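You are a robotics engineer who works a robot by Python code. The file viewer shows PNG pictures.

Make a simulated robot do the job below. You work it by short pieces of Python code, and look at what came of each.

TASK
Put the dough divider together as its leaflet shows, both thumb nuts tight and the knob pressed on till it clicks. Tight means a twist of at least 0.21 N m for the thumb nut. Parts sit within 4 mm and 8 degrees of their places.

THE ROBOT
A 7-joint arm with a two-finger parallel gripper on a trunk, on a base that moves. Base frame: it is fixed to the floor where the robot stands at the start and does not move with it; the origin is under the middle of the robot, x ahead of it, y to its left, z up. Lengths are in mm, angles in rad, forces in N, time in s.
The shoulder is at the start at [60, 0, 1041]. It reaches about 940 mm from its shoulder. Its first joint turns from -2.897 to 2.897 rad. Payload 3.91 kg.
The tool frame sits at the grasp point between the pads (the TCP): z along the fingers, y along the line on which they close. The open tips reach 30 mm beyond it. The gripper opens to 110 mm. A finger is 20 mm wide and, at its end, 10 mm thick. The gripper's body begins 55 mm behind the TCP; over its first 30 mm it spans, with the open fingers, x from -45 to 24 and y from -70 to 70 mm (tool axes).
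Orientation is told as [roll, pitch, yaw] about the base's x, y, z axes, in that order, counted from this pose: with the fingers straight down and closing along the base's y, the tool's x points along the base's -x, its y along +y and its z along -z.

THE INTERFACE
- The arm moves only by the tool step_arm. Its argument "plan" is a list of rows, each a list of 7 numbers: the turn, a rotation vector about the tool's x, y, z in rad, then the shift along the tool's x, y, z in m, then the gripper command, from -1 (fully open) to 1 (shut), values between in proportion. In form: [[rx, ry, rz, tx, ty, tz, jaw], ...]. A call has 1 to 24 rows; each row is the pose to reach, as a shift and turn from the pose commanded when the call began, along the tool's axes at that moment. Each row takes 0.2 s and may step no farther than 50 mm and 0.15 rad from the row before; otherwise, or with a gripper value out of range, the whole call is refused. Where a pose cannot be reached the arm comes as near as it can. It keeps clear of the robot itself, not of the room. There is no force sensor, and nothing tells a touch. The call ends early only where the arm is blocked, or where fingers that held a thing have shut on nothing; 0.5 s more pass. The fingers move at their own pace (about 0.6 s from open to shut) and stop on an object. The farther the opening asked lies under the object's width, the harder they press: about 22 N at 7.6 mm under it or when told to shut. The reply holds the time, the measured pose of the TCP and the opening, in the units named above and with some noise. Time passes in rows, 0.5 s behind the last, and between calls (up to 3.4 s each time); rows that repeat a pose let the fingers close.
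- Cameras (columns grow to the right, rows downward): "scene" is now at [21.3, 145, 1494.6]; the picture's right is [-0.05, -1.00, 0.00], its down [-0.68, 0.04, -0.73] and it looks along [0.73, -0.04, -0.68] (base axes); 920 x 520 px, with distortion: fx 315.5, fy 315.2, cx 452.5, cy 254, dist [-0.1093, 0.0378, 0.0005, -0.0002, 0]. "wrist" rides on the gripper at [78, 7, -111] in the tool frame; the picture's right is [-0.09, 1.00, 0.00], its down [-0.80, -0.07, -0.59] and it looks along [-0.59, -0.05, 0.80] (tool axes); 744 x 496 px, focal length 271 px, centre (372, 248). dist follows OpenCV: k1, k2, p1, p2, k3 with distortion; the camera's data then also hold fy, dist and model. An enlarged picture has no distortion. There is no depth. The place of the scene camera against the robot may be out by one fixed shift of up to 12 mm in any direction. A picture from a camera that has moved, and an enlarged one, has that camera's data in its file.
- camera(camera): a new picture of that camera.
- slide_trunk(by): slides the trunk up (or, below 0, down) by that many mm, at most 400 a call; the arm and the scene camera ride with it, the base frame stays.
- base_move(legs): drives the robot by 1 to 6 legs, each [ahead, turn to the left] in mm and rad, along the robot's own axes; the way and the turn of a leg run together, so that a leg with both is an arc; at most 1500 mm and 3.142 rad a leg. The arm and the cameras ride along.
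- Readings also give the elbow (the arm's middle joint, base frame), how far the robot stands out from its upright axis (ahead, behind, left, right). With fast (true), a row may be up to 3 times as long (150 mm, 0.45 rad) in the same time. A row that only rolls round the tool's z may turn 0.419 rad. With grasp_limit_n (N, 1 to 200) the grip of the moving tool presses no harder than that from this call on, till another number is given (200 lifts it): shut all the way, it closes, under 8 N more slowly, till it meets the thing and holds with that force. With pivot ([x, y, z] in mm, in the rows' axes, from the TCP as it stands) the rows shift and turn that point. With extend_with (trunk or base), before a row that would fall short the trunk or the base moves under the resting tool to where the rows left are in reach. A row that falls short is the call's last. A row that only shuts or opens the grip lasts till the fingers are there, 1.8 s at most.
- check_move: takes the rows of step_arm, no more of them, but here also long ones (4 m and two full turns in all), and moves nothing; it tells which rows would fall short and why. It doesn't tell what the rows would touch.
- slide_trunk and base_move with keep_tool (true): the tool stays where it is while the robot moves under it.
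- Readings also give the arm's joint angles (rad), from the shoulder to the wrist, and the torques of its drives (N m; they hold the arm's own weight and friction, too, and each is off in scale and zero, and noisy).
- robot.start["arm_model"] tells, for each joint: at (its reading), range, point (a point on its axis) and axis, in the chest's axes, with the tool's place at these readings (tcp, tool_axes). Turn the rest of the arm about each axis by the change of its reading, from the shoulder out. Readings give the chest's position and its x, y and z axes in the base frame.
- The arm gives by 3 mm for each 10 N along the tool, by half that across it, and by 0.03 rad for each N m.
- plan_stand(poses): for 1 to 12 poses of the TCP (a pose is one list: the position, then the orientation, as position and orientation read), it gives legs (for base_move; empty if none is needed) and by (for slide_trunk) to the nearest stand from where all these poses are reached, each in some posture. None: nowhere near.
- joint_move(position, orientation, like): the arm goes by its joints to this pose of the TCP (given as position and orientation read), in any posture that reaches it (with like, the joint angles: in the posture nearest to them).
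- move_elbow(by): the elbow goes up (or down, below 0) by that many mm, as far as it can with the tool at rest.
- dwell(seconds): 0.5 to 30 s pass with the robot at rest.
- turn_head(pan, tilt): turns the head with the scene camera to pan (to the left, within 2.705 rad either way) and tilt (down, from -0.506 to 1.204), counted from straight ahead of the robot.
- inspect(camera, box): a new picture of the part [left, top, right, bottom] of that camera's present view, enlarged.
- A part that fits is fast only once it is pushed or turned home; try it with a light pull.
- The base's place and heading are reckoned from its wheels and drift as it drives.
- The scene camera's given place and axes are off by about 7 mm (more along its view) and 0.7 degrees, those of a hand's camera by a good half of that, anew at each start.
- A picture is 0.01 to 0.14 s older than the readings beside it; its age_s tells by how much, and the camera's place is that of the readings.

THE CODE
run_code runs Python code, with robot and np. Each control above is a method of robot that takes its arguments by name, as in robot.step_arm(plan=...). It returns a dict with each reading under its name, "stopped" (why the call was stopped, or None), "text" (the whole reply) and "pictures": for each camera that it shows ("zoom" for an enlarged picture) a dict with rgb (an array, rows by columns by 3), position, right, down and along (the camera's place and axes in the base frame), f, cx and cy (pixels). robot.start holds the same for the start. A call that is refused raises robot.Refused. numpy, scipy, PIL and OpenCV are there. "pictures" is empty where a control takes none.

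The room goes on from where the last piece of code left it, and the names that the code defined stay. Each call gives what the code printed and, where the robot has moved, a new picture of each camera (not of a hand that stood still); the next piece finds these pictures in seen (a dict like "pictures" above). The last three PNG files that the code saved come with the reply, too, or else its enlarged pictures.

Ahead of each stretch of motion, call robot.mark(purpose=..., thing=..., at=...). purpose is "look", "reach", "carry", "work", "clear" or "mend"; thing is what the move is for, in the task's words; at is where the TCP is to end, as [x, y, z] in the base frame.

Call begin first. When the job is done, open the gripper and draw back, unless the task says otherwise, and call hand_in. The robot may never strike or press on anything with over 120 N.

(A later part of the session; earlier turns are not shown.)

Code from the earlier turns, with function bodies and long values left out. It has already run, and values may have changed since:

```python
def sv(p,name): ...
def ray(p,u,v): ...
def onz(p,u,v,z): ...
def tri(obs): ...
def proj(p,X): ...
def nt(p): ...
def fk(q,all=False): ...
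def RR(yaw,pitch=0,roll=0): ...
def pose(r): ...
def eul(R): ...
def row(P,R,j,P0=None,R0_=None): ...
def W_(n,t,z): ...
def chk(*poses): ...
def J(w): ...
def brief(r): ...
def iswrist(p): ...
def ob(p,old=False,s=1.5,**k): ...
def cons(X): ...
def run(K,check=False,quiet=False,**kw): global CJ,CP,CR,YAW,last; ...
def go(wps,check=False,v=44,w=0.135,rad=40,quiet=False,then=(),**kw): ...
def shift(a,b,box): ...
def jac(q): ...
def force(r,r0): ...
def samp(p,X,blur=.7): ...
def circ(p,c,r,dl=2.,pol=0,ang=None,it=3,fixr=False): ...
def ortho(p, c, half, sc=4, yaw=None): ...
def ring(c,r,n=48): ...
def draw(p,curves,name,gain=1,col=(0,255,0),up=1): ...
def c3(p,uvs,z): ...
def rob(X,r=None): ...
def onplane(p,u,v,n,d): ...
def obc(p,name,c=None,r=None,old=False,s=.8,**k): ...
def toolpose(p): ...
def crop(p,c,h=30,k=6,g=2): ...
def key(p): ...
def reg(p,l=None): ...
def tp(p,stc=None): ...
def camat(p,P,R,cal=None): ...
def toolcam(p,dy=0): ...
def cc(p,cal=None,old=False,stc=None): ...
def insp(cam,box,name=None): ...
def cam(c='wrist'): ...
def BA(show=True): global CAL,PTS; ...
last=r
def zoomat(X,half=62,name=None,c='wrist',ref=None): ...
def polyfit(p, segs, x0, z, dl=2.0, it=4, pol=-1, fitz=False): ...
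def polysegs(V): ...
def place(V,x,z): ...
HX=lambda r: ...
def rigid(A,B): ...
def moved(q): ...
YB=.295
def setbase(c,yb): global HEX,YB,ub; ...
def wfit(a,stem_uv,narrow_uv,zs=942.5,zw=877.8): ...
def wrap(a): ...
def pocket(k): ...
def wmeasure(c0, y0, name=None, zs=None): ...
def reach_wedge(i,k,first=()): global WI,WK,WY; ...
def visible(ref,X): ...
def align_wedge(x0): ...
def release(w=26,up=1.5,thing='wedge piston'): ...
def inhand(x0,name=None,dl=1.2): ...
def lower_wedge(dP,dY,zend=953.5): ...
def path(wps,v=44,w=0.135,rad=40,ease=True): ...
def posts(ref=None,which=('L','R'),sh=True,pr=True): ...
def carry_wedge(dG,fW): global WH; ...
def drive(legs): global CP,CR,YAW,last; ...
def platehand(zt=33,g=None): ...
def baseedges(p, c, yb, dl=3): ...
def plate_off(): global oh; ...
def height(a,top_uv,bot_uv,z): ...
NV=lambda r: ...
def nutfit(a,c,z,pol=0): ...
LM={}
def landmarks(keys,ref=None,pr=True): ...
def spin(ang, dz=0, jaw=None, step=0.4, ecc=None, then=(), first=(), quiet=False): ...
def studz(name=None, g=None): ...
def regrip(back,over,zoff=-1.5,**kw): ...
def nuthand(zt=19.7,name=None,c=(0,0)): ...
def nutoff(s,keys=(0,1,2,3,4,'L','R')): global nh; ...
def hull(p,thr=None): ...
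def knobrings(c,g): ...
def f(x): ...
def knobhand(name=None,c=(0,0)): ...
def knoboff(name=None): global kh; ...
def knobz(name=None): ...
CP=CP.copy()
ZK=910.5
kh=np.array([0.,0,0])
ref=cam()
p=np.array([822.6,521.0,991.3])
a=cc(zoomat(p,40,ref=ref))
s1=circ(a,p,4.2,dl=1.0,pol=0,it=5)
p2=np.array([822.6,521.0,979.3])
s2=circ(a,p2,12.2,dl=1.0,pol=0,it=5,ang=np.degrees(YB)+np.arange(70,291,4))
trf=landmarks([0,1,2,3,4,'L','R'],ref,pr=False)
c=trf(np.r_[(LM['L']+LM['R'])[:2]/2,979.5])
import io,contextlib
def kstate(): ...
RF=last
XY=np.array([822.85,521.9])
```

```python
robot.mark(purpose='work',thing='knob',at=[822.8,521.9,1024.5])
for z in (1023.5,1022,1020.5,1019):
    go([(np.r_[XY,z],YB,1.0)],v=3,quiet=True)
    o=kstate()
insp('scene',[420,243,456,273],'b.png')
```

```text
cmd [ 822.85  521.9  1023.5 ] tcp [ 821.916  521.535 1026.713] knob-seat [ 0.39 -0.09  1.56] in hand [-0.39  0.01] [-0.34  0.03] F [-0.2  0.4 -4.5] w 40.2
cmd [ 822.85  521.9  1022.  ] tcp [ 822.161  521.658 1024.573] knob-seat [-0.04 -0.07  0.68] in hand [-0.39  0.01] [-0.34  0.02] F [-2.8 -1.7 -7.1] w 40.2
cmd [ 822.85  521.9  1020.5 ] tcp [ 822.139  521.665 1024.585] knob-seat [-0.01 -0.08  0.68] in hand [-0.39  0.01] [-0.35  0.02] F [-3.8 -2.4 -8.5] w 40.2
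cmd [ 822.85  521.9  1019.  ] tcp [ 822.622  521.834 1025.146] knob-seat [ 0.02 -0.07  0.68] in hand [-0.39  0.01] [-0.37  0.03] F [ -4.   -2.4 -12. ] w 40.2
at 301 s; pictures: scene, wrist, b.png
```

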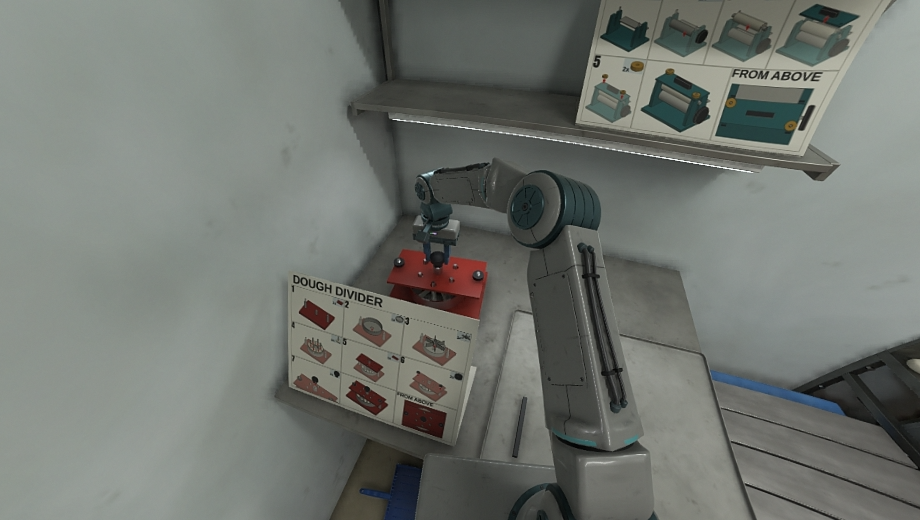

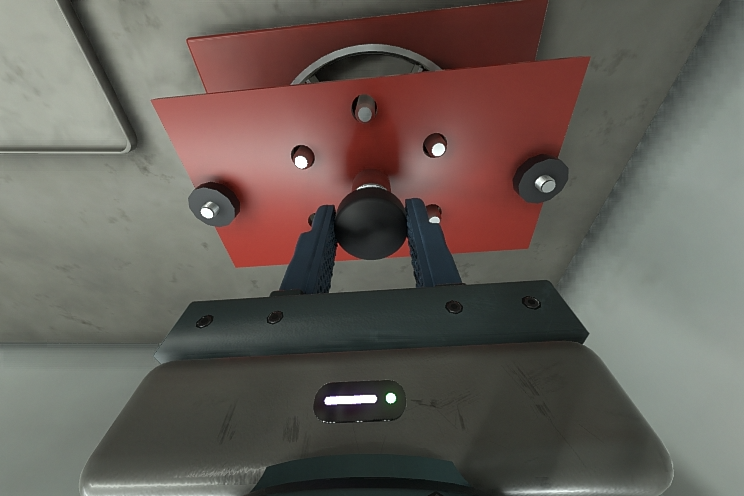

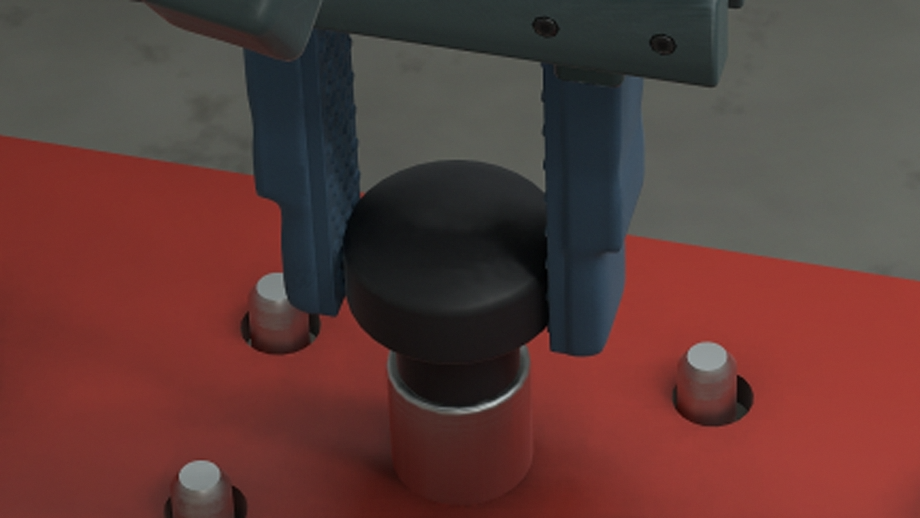

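```python
robot.mark(purpose='work',thing='knob',at=[822.8,521.9,1025.6])
go([(np.r_[XY,1025.6],YB,1.0)],v=1.7,quiet=True)
o=kstate()
insp('scene',[420,243,456,273],'b.png')
```

```text
cmd [ 822.85  521.9  1025.6 ] tcp [ 822.806  521.944 1024.569] knob-seat [-0.04 -0.04  0.66] in hand [-0.39  0.01] [-0.35  0.02] F [0.6 0.8 0.9] w 40.2
at 302 s; pictures: scene, wrist, b.png
```

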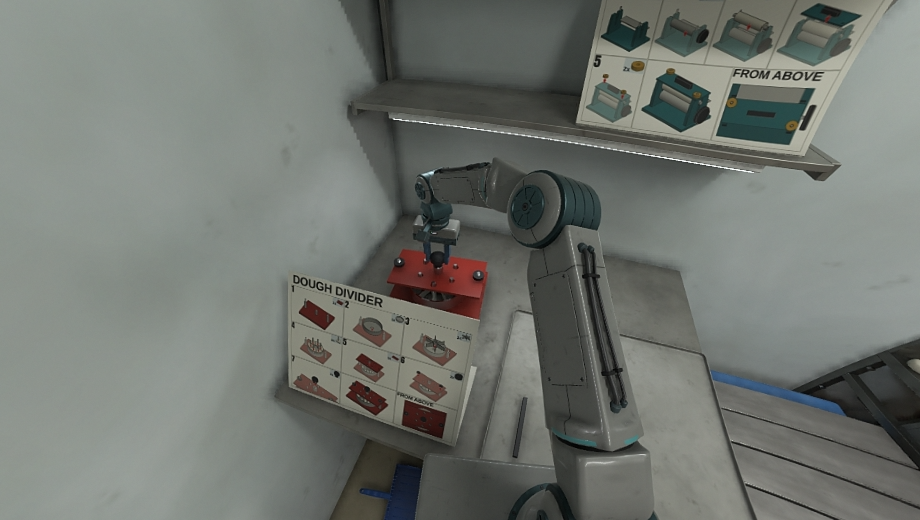

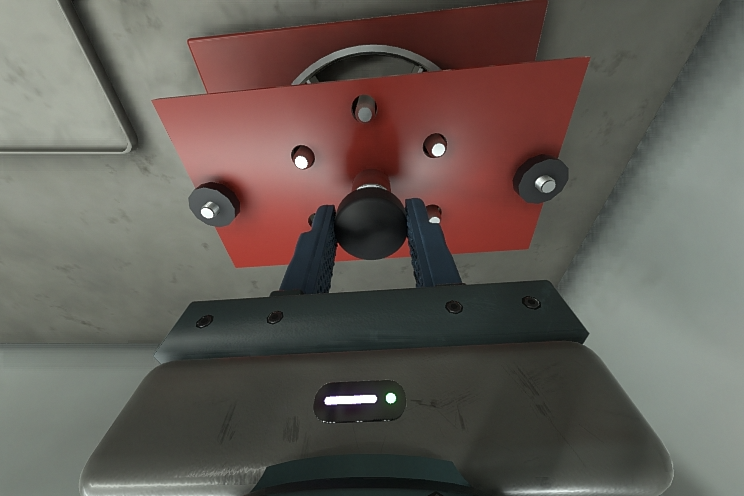

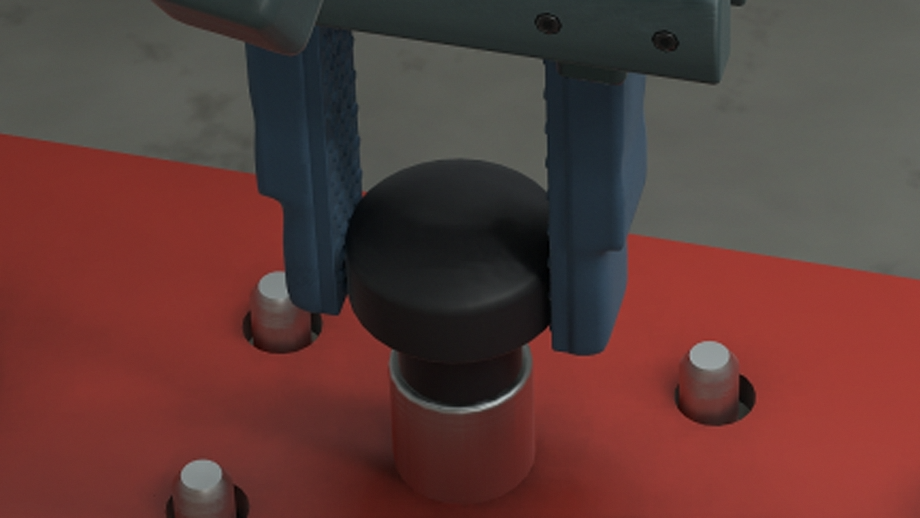

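```python
go([(np.r_[XY,1026.3],YB,1.0)],v=1.7,quiet=True)
o=kstate()
insp('scene',[420,243,456,273],'b.png')
```

```text
cmd [ 822.85  521.9  1026.3 ] tcp [ 822.781  521.968 1024.564] knob-seat [-0.05 -0.04  0.66] in hand [-0.39 -0.  ] [-0.34  0.02] F [1.1 1.2 4. ] w 40.2
at 302 s; pictures: scene, wrist, b.png
```

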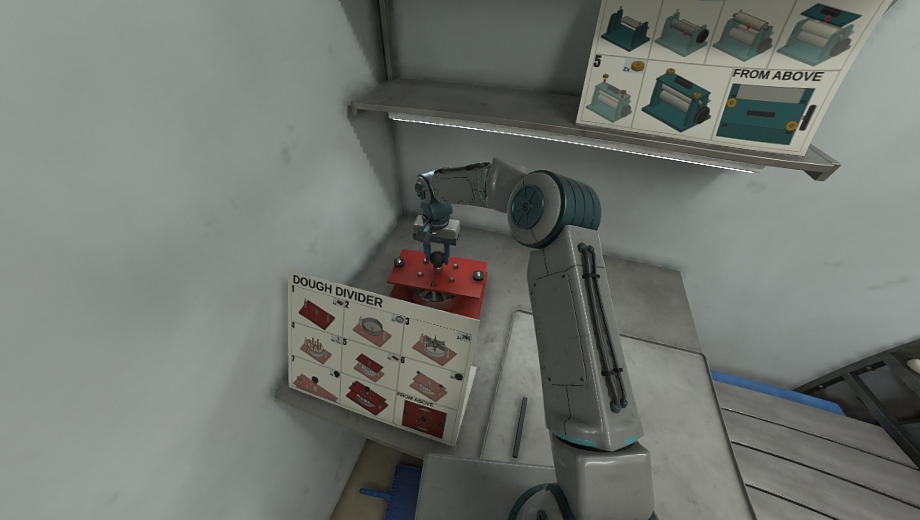

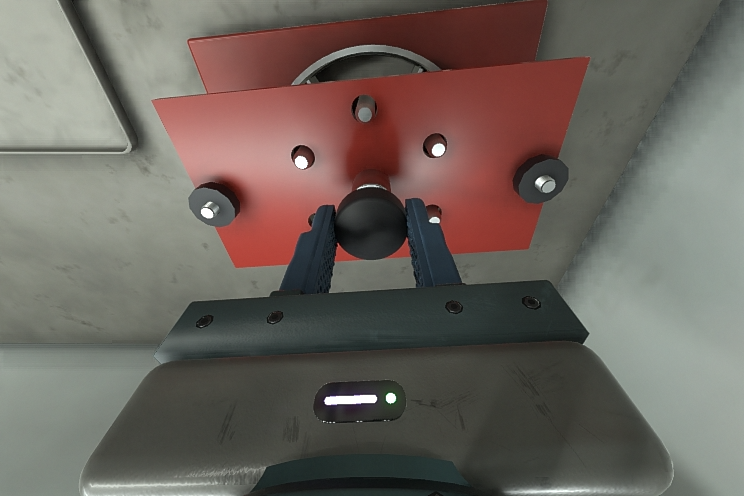

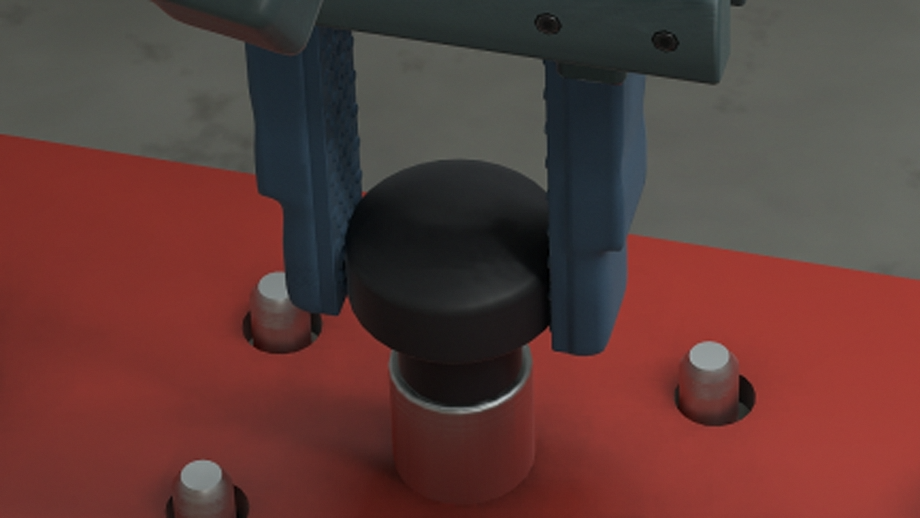

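```python
robot.mark(purpose='clear',thing='knob',at=[822.8,521.9,1072])
go([(np.r_[XY,1024.2],YB,1.0)],then=[J(64)],quiet=True)
print(last['width'],last['stopped'])
knobz()
if last['width']>58:
    go([(np.r_[XY,1072],YB,J(80))],v=25)
    knobz('k.png')
insp('scene',[370,220,510,300],'b.png')
print(nt(CP))
go([(W_(850,60,1080),YB,-1.0)],check=True)
```

```text
64.0 None
landmarks 5 [ 0.172 -0.45  -1.114 -0.   ] rms 0.04262396505548885
knob rim (array([823.36 , 522.014, 998.386]), 20.91, 0.049481160148683756, 41) height over nominal seat 0.58
t 304.1 stopped None P [ 824.3  522.3 1073.5] nt [ 914.39   340.822 1073.5  ] o [-0.003, 0.002, 0.296] w 78.5 
 q [-0.131, 0.878, 0.557, 1.196, -0.454, 1.19, 0.805] tau [-0.11, -21.0, 2.37, -9.43, 0.01, 0.13, -0.02] elbow nt [ 687.085   89.953 1378.6  ] chest [342.5, 26.9, 1159.7]
 rows 4 err [1.45 0.4  1.5 ] [-0.003  0.001  0.   ]
landmarks 5 [ 0.46  -0.682 -0.358 -0.   ] rms 0.01669520163971795
knob rim (array([823.627, 521.692, 999.142]), 20.91, 0.026738633175554583, 41) height over nominal seat 0.70
[ 912.888  340.73  1072.   ]
9 every row is in reach
at 304 s; pictures: scene, wrist, k.png, b.png
```

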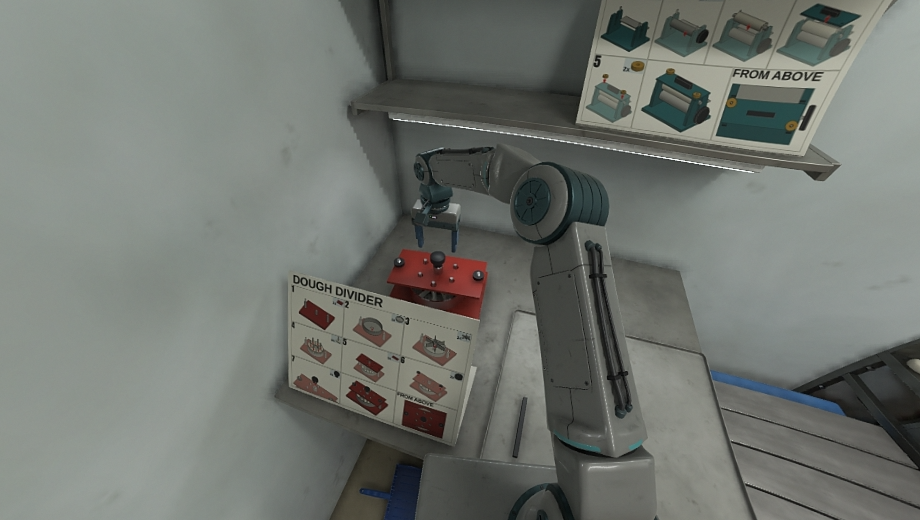

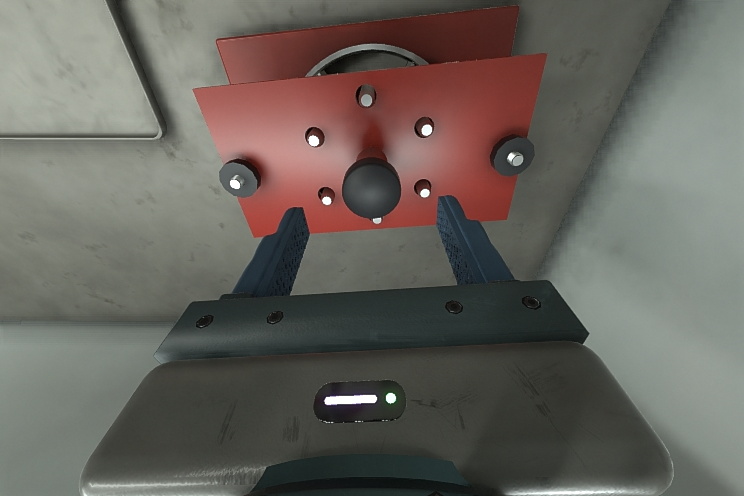

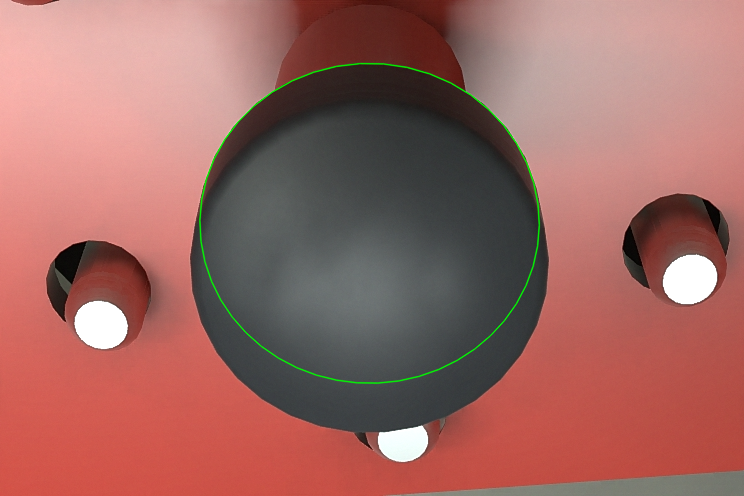

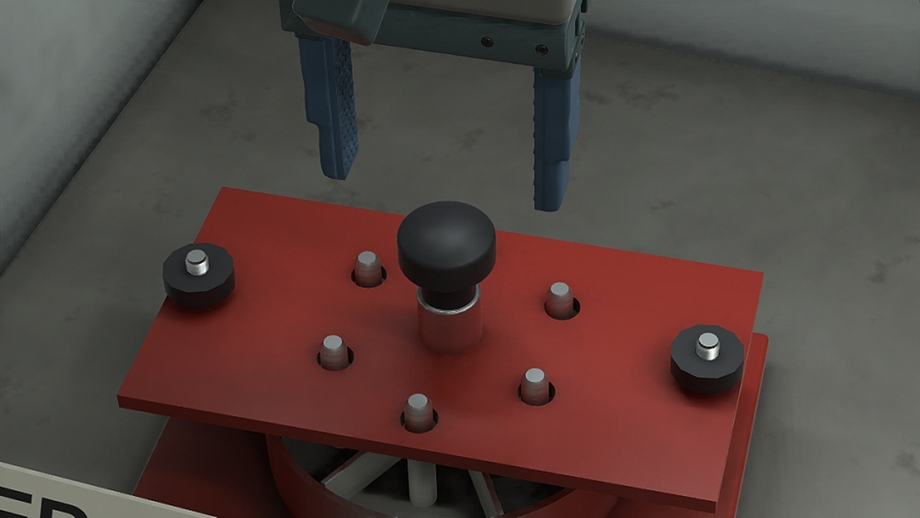

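```python
robot.mark(purpose='clear',thing='dough divider',at=[float(x) for x in W_(850,60,1080)])
go([(W_(850,60,1080),YB,-1.0)])
insp('scene',[370,230,510,325],'b.png')
insp('scene',[260,220,620,480],'c.png')
```

```text
t 306.3 stopped None P [ 816.4  234.  1081.8] nt [ 847.125   60.367 1081.8  ] o [0.001, 0.003, 0.298] w 109.6 
 q [0.49, 0.443, 0.611, 1.943, -0.333, 0.857, 0.407] tau [-0.04, -13.49, 1.37, -8.93, -0.07, 0.21, 0.01] elbow nt [ 590.851  -66.751 1489.3  ] chest [343.3, 27.4, 1159.2]
 rows 9 err [-2.889 -0.235  1.8  ] [0.    0.003 0.002]
at 306 s; pictures: scene, wrist, b.png, c.png
```

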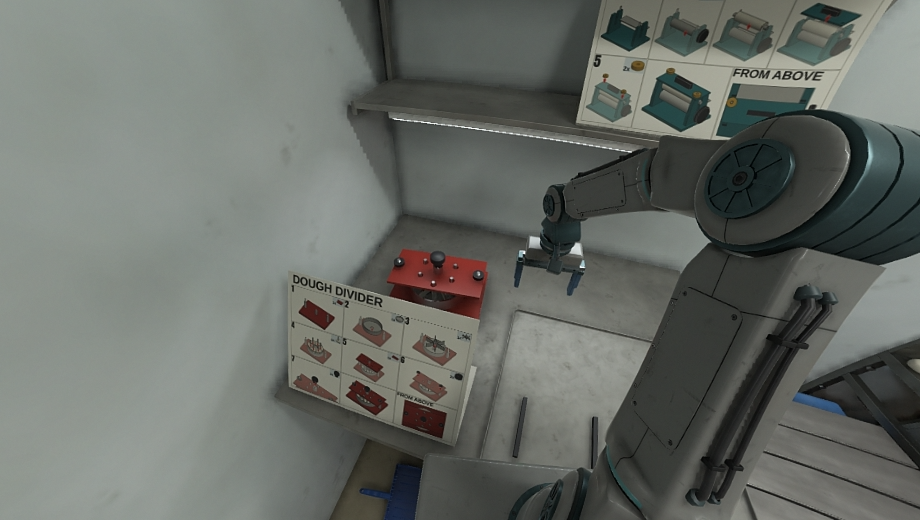

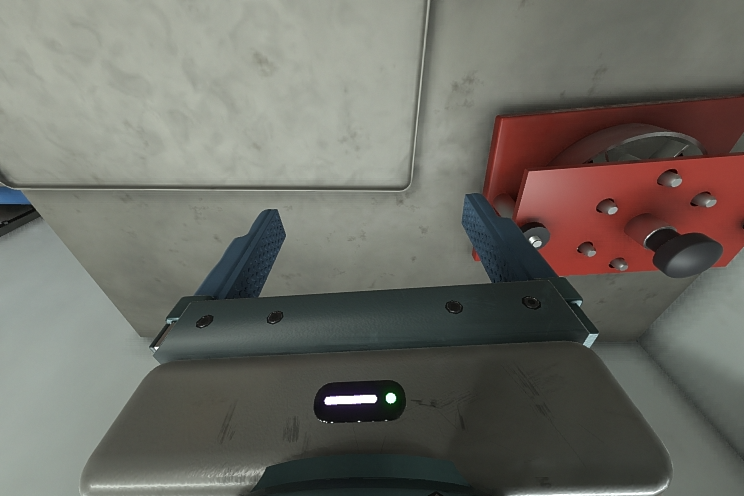

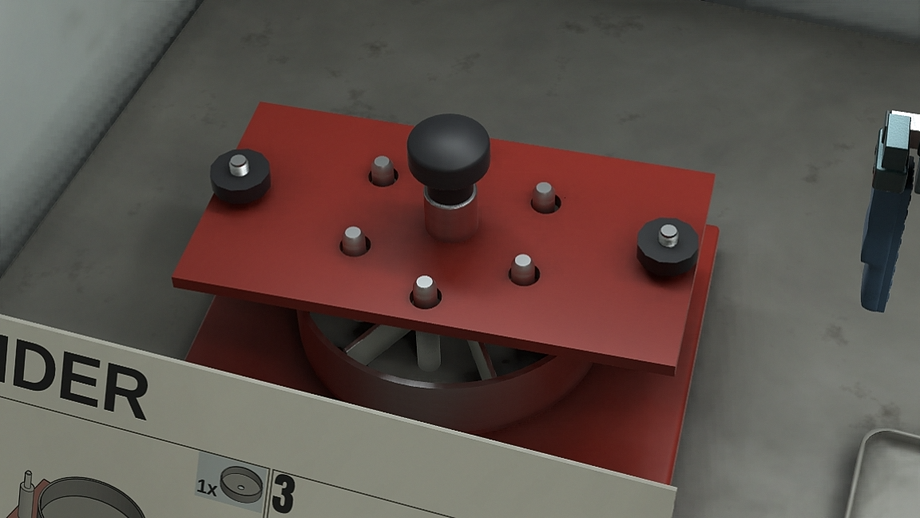

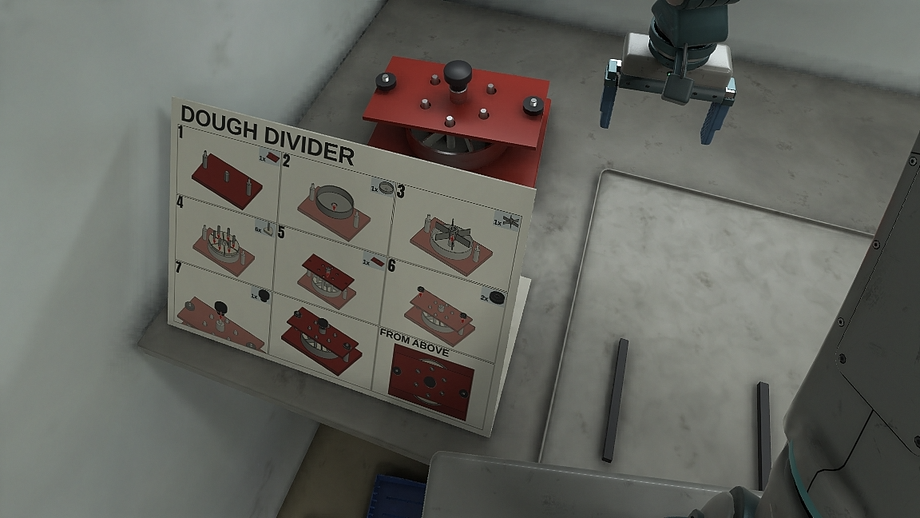

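```python
insp('wrist',[590,175,744,290],'a.png')
insp('scene',[384,250,420,274],'b.png')
insp('scene',[460,264,496,288],'c.png')
```

```text
at 306 s; pictures: a.png, b.png, c.png
```

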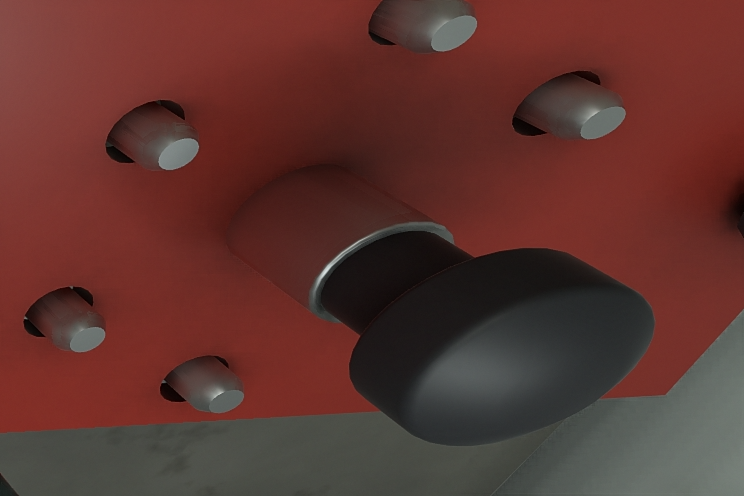

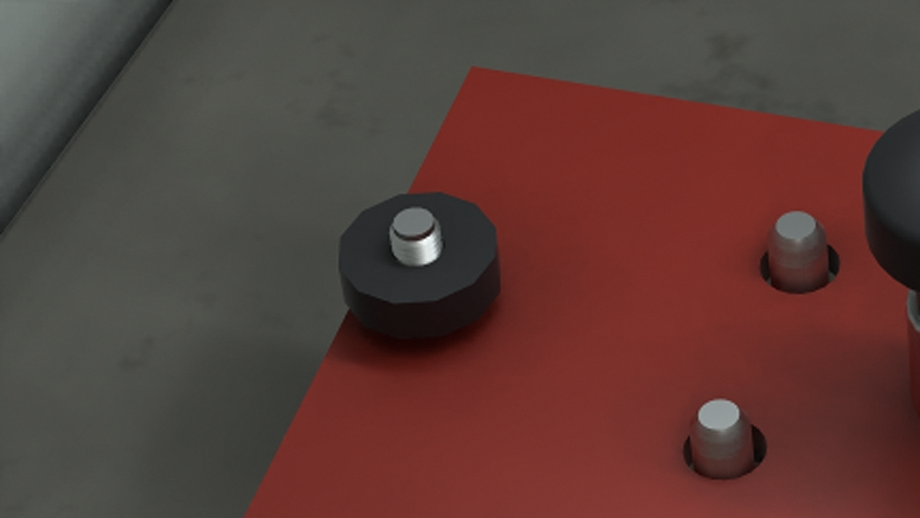

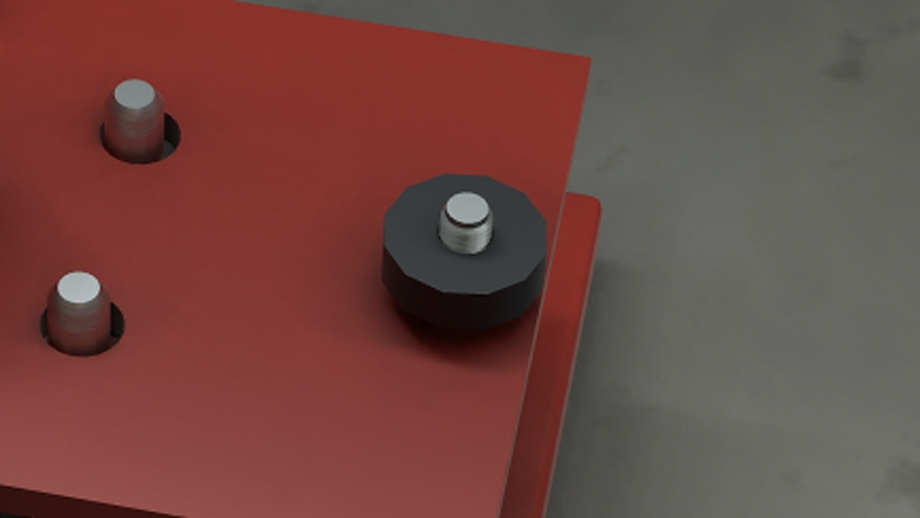

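Request:
hand_in()

```text
Handed in.
```

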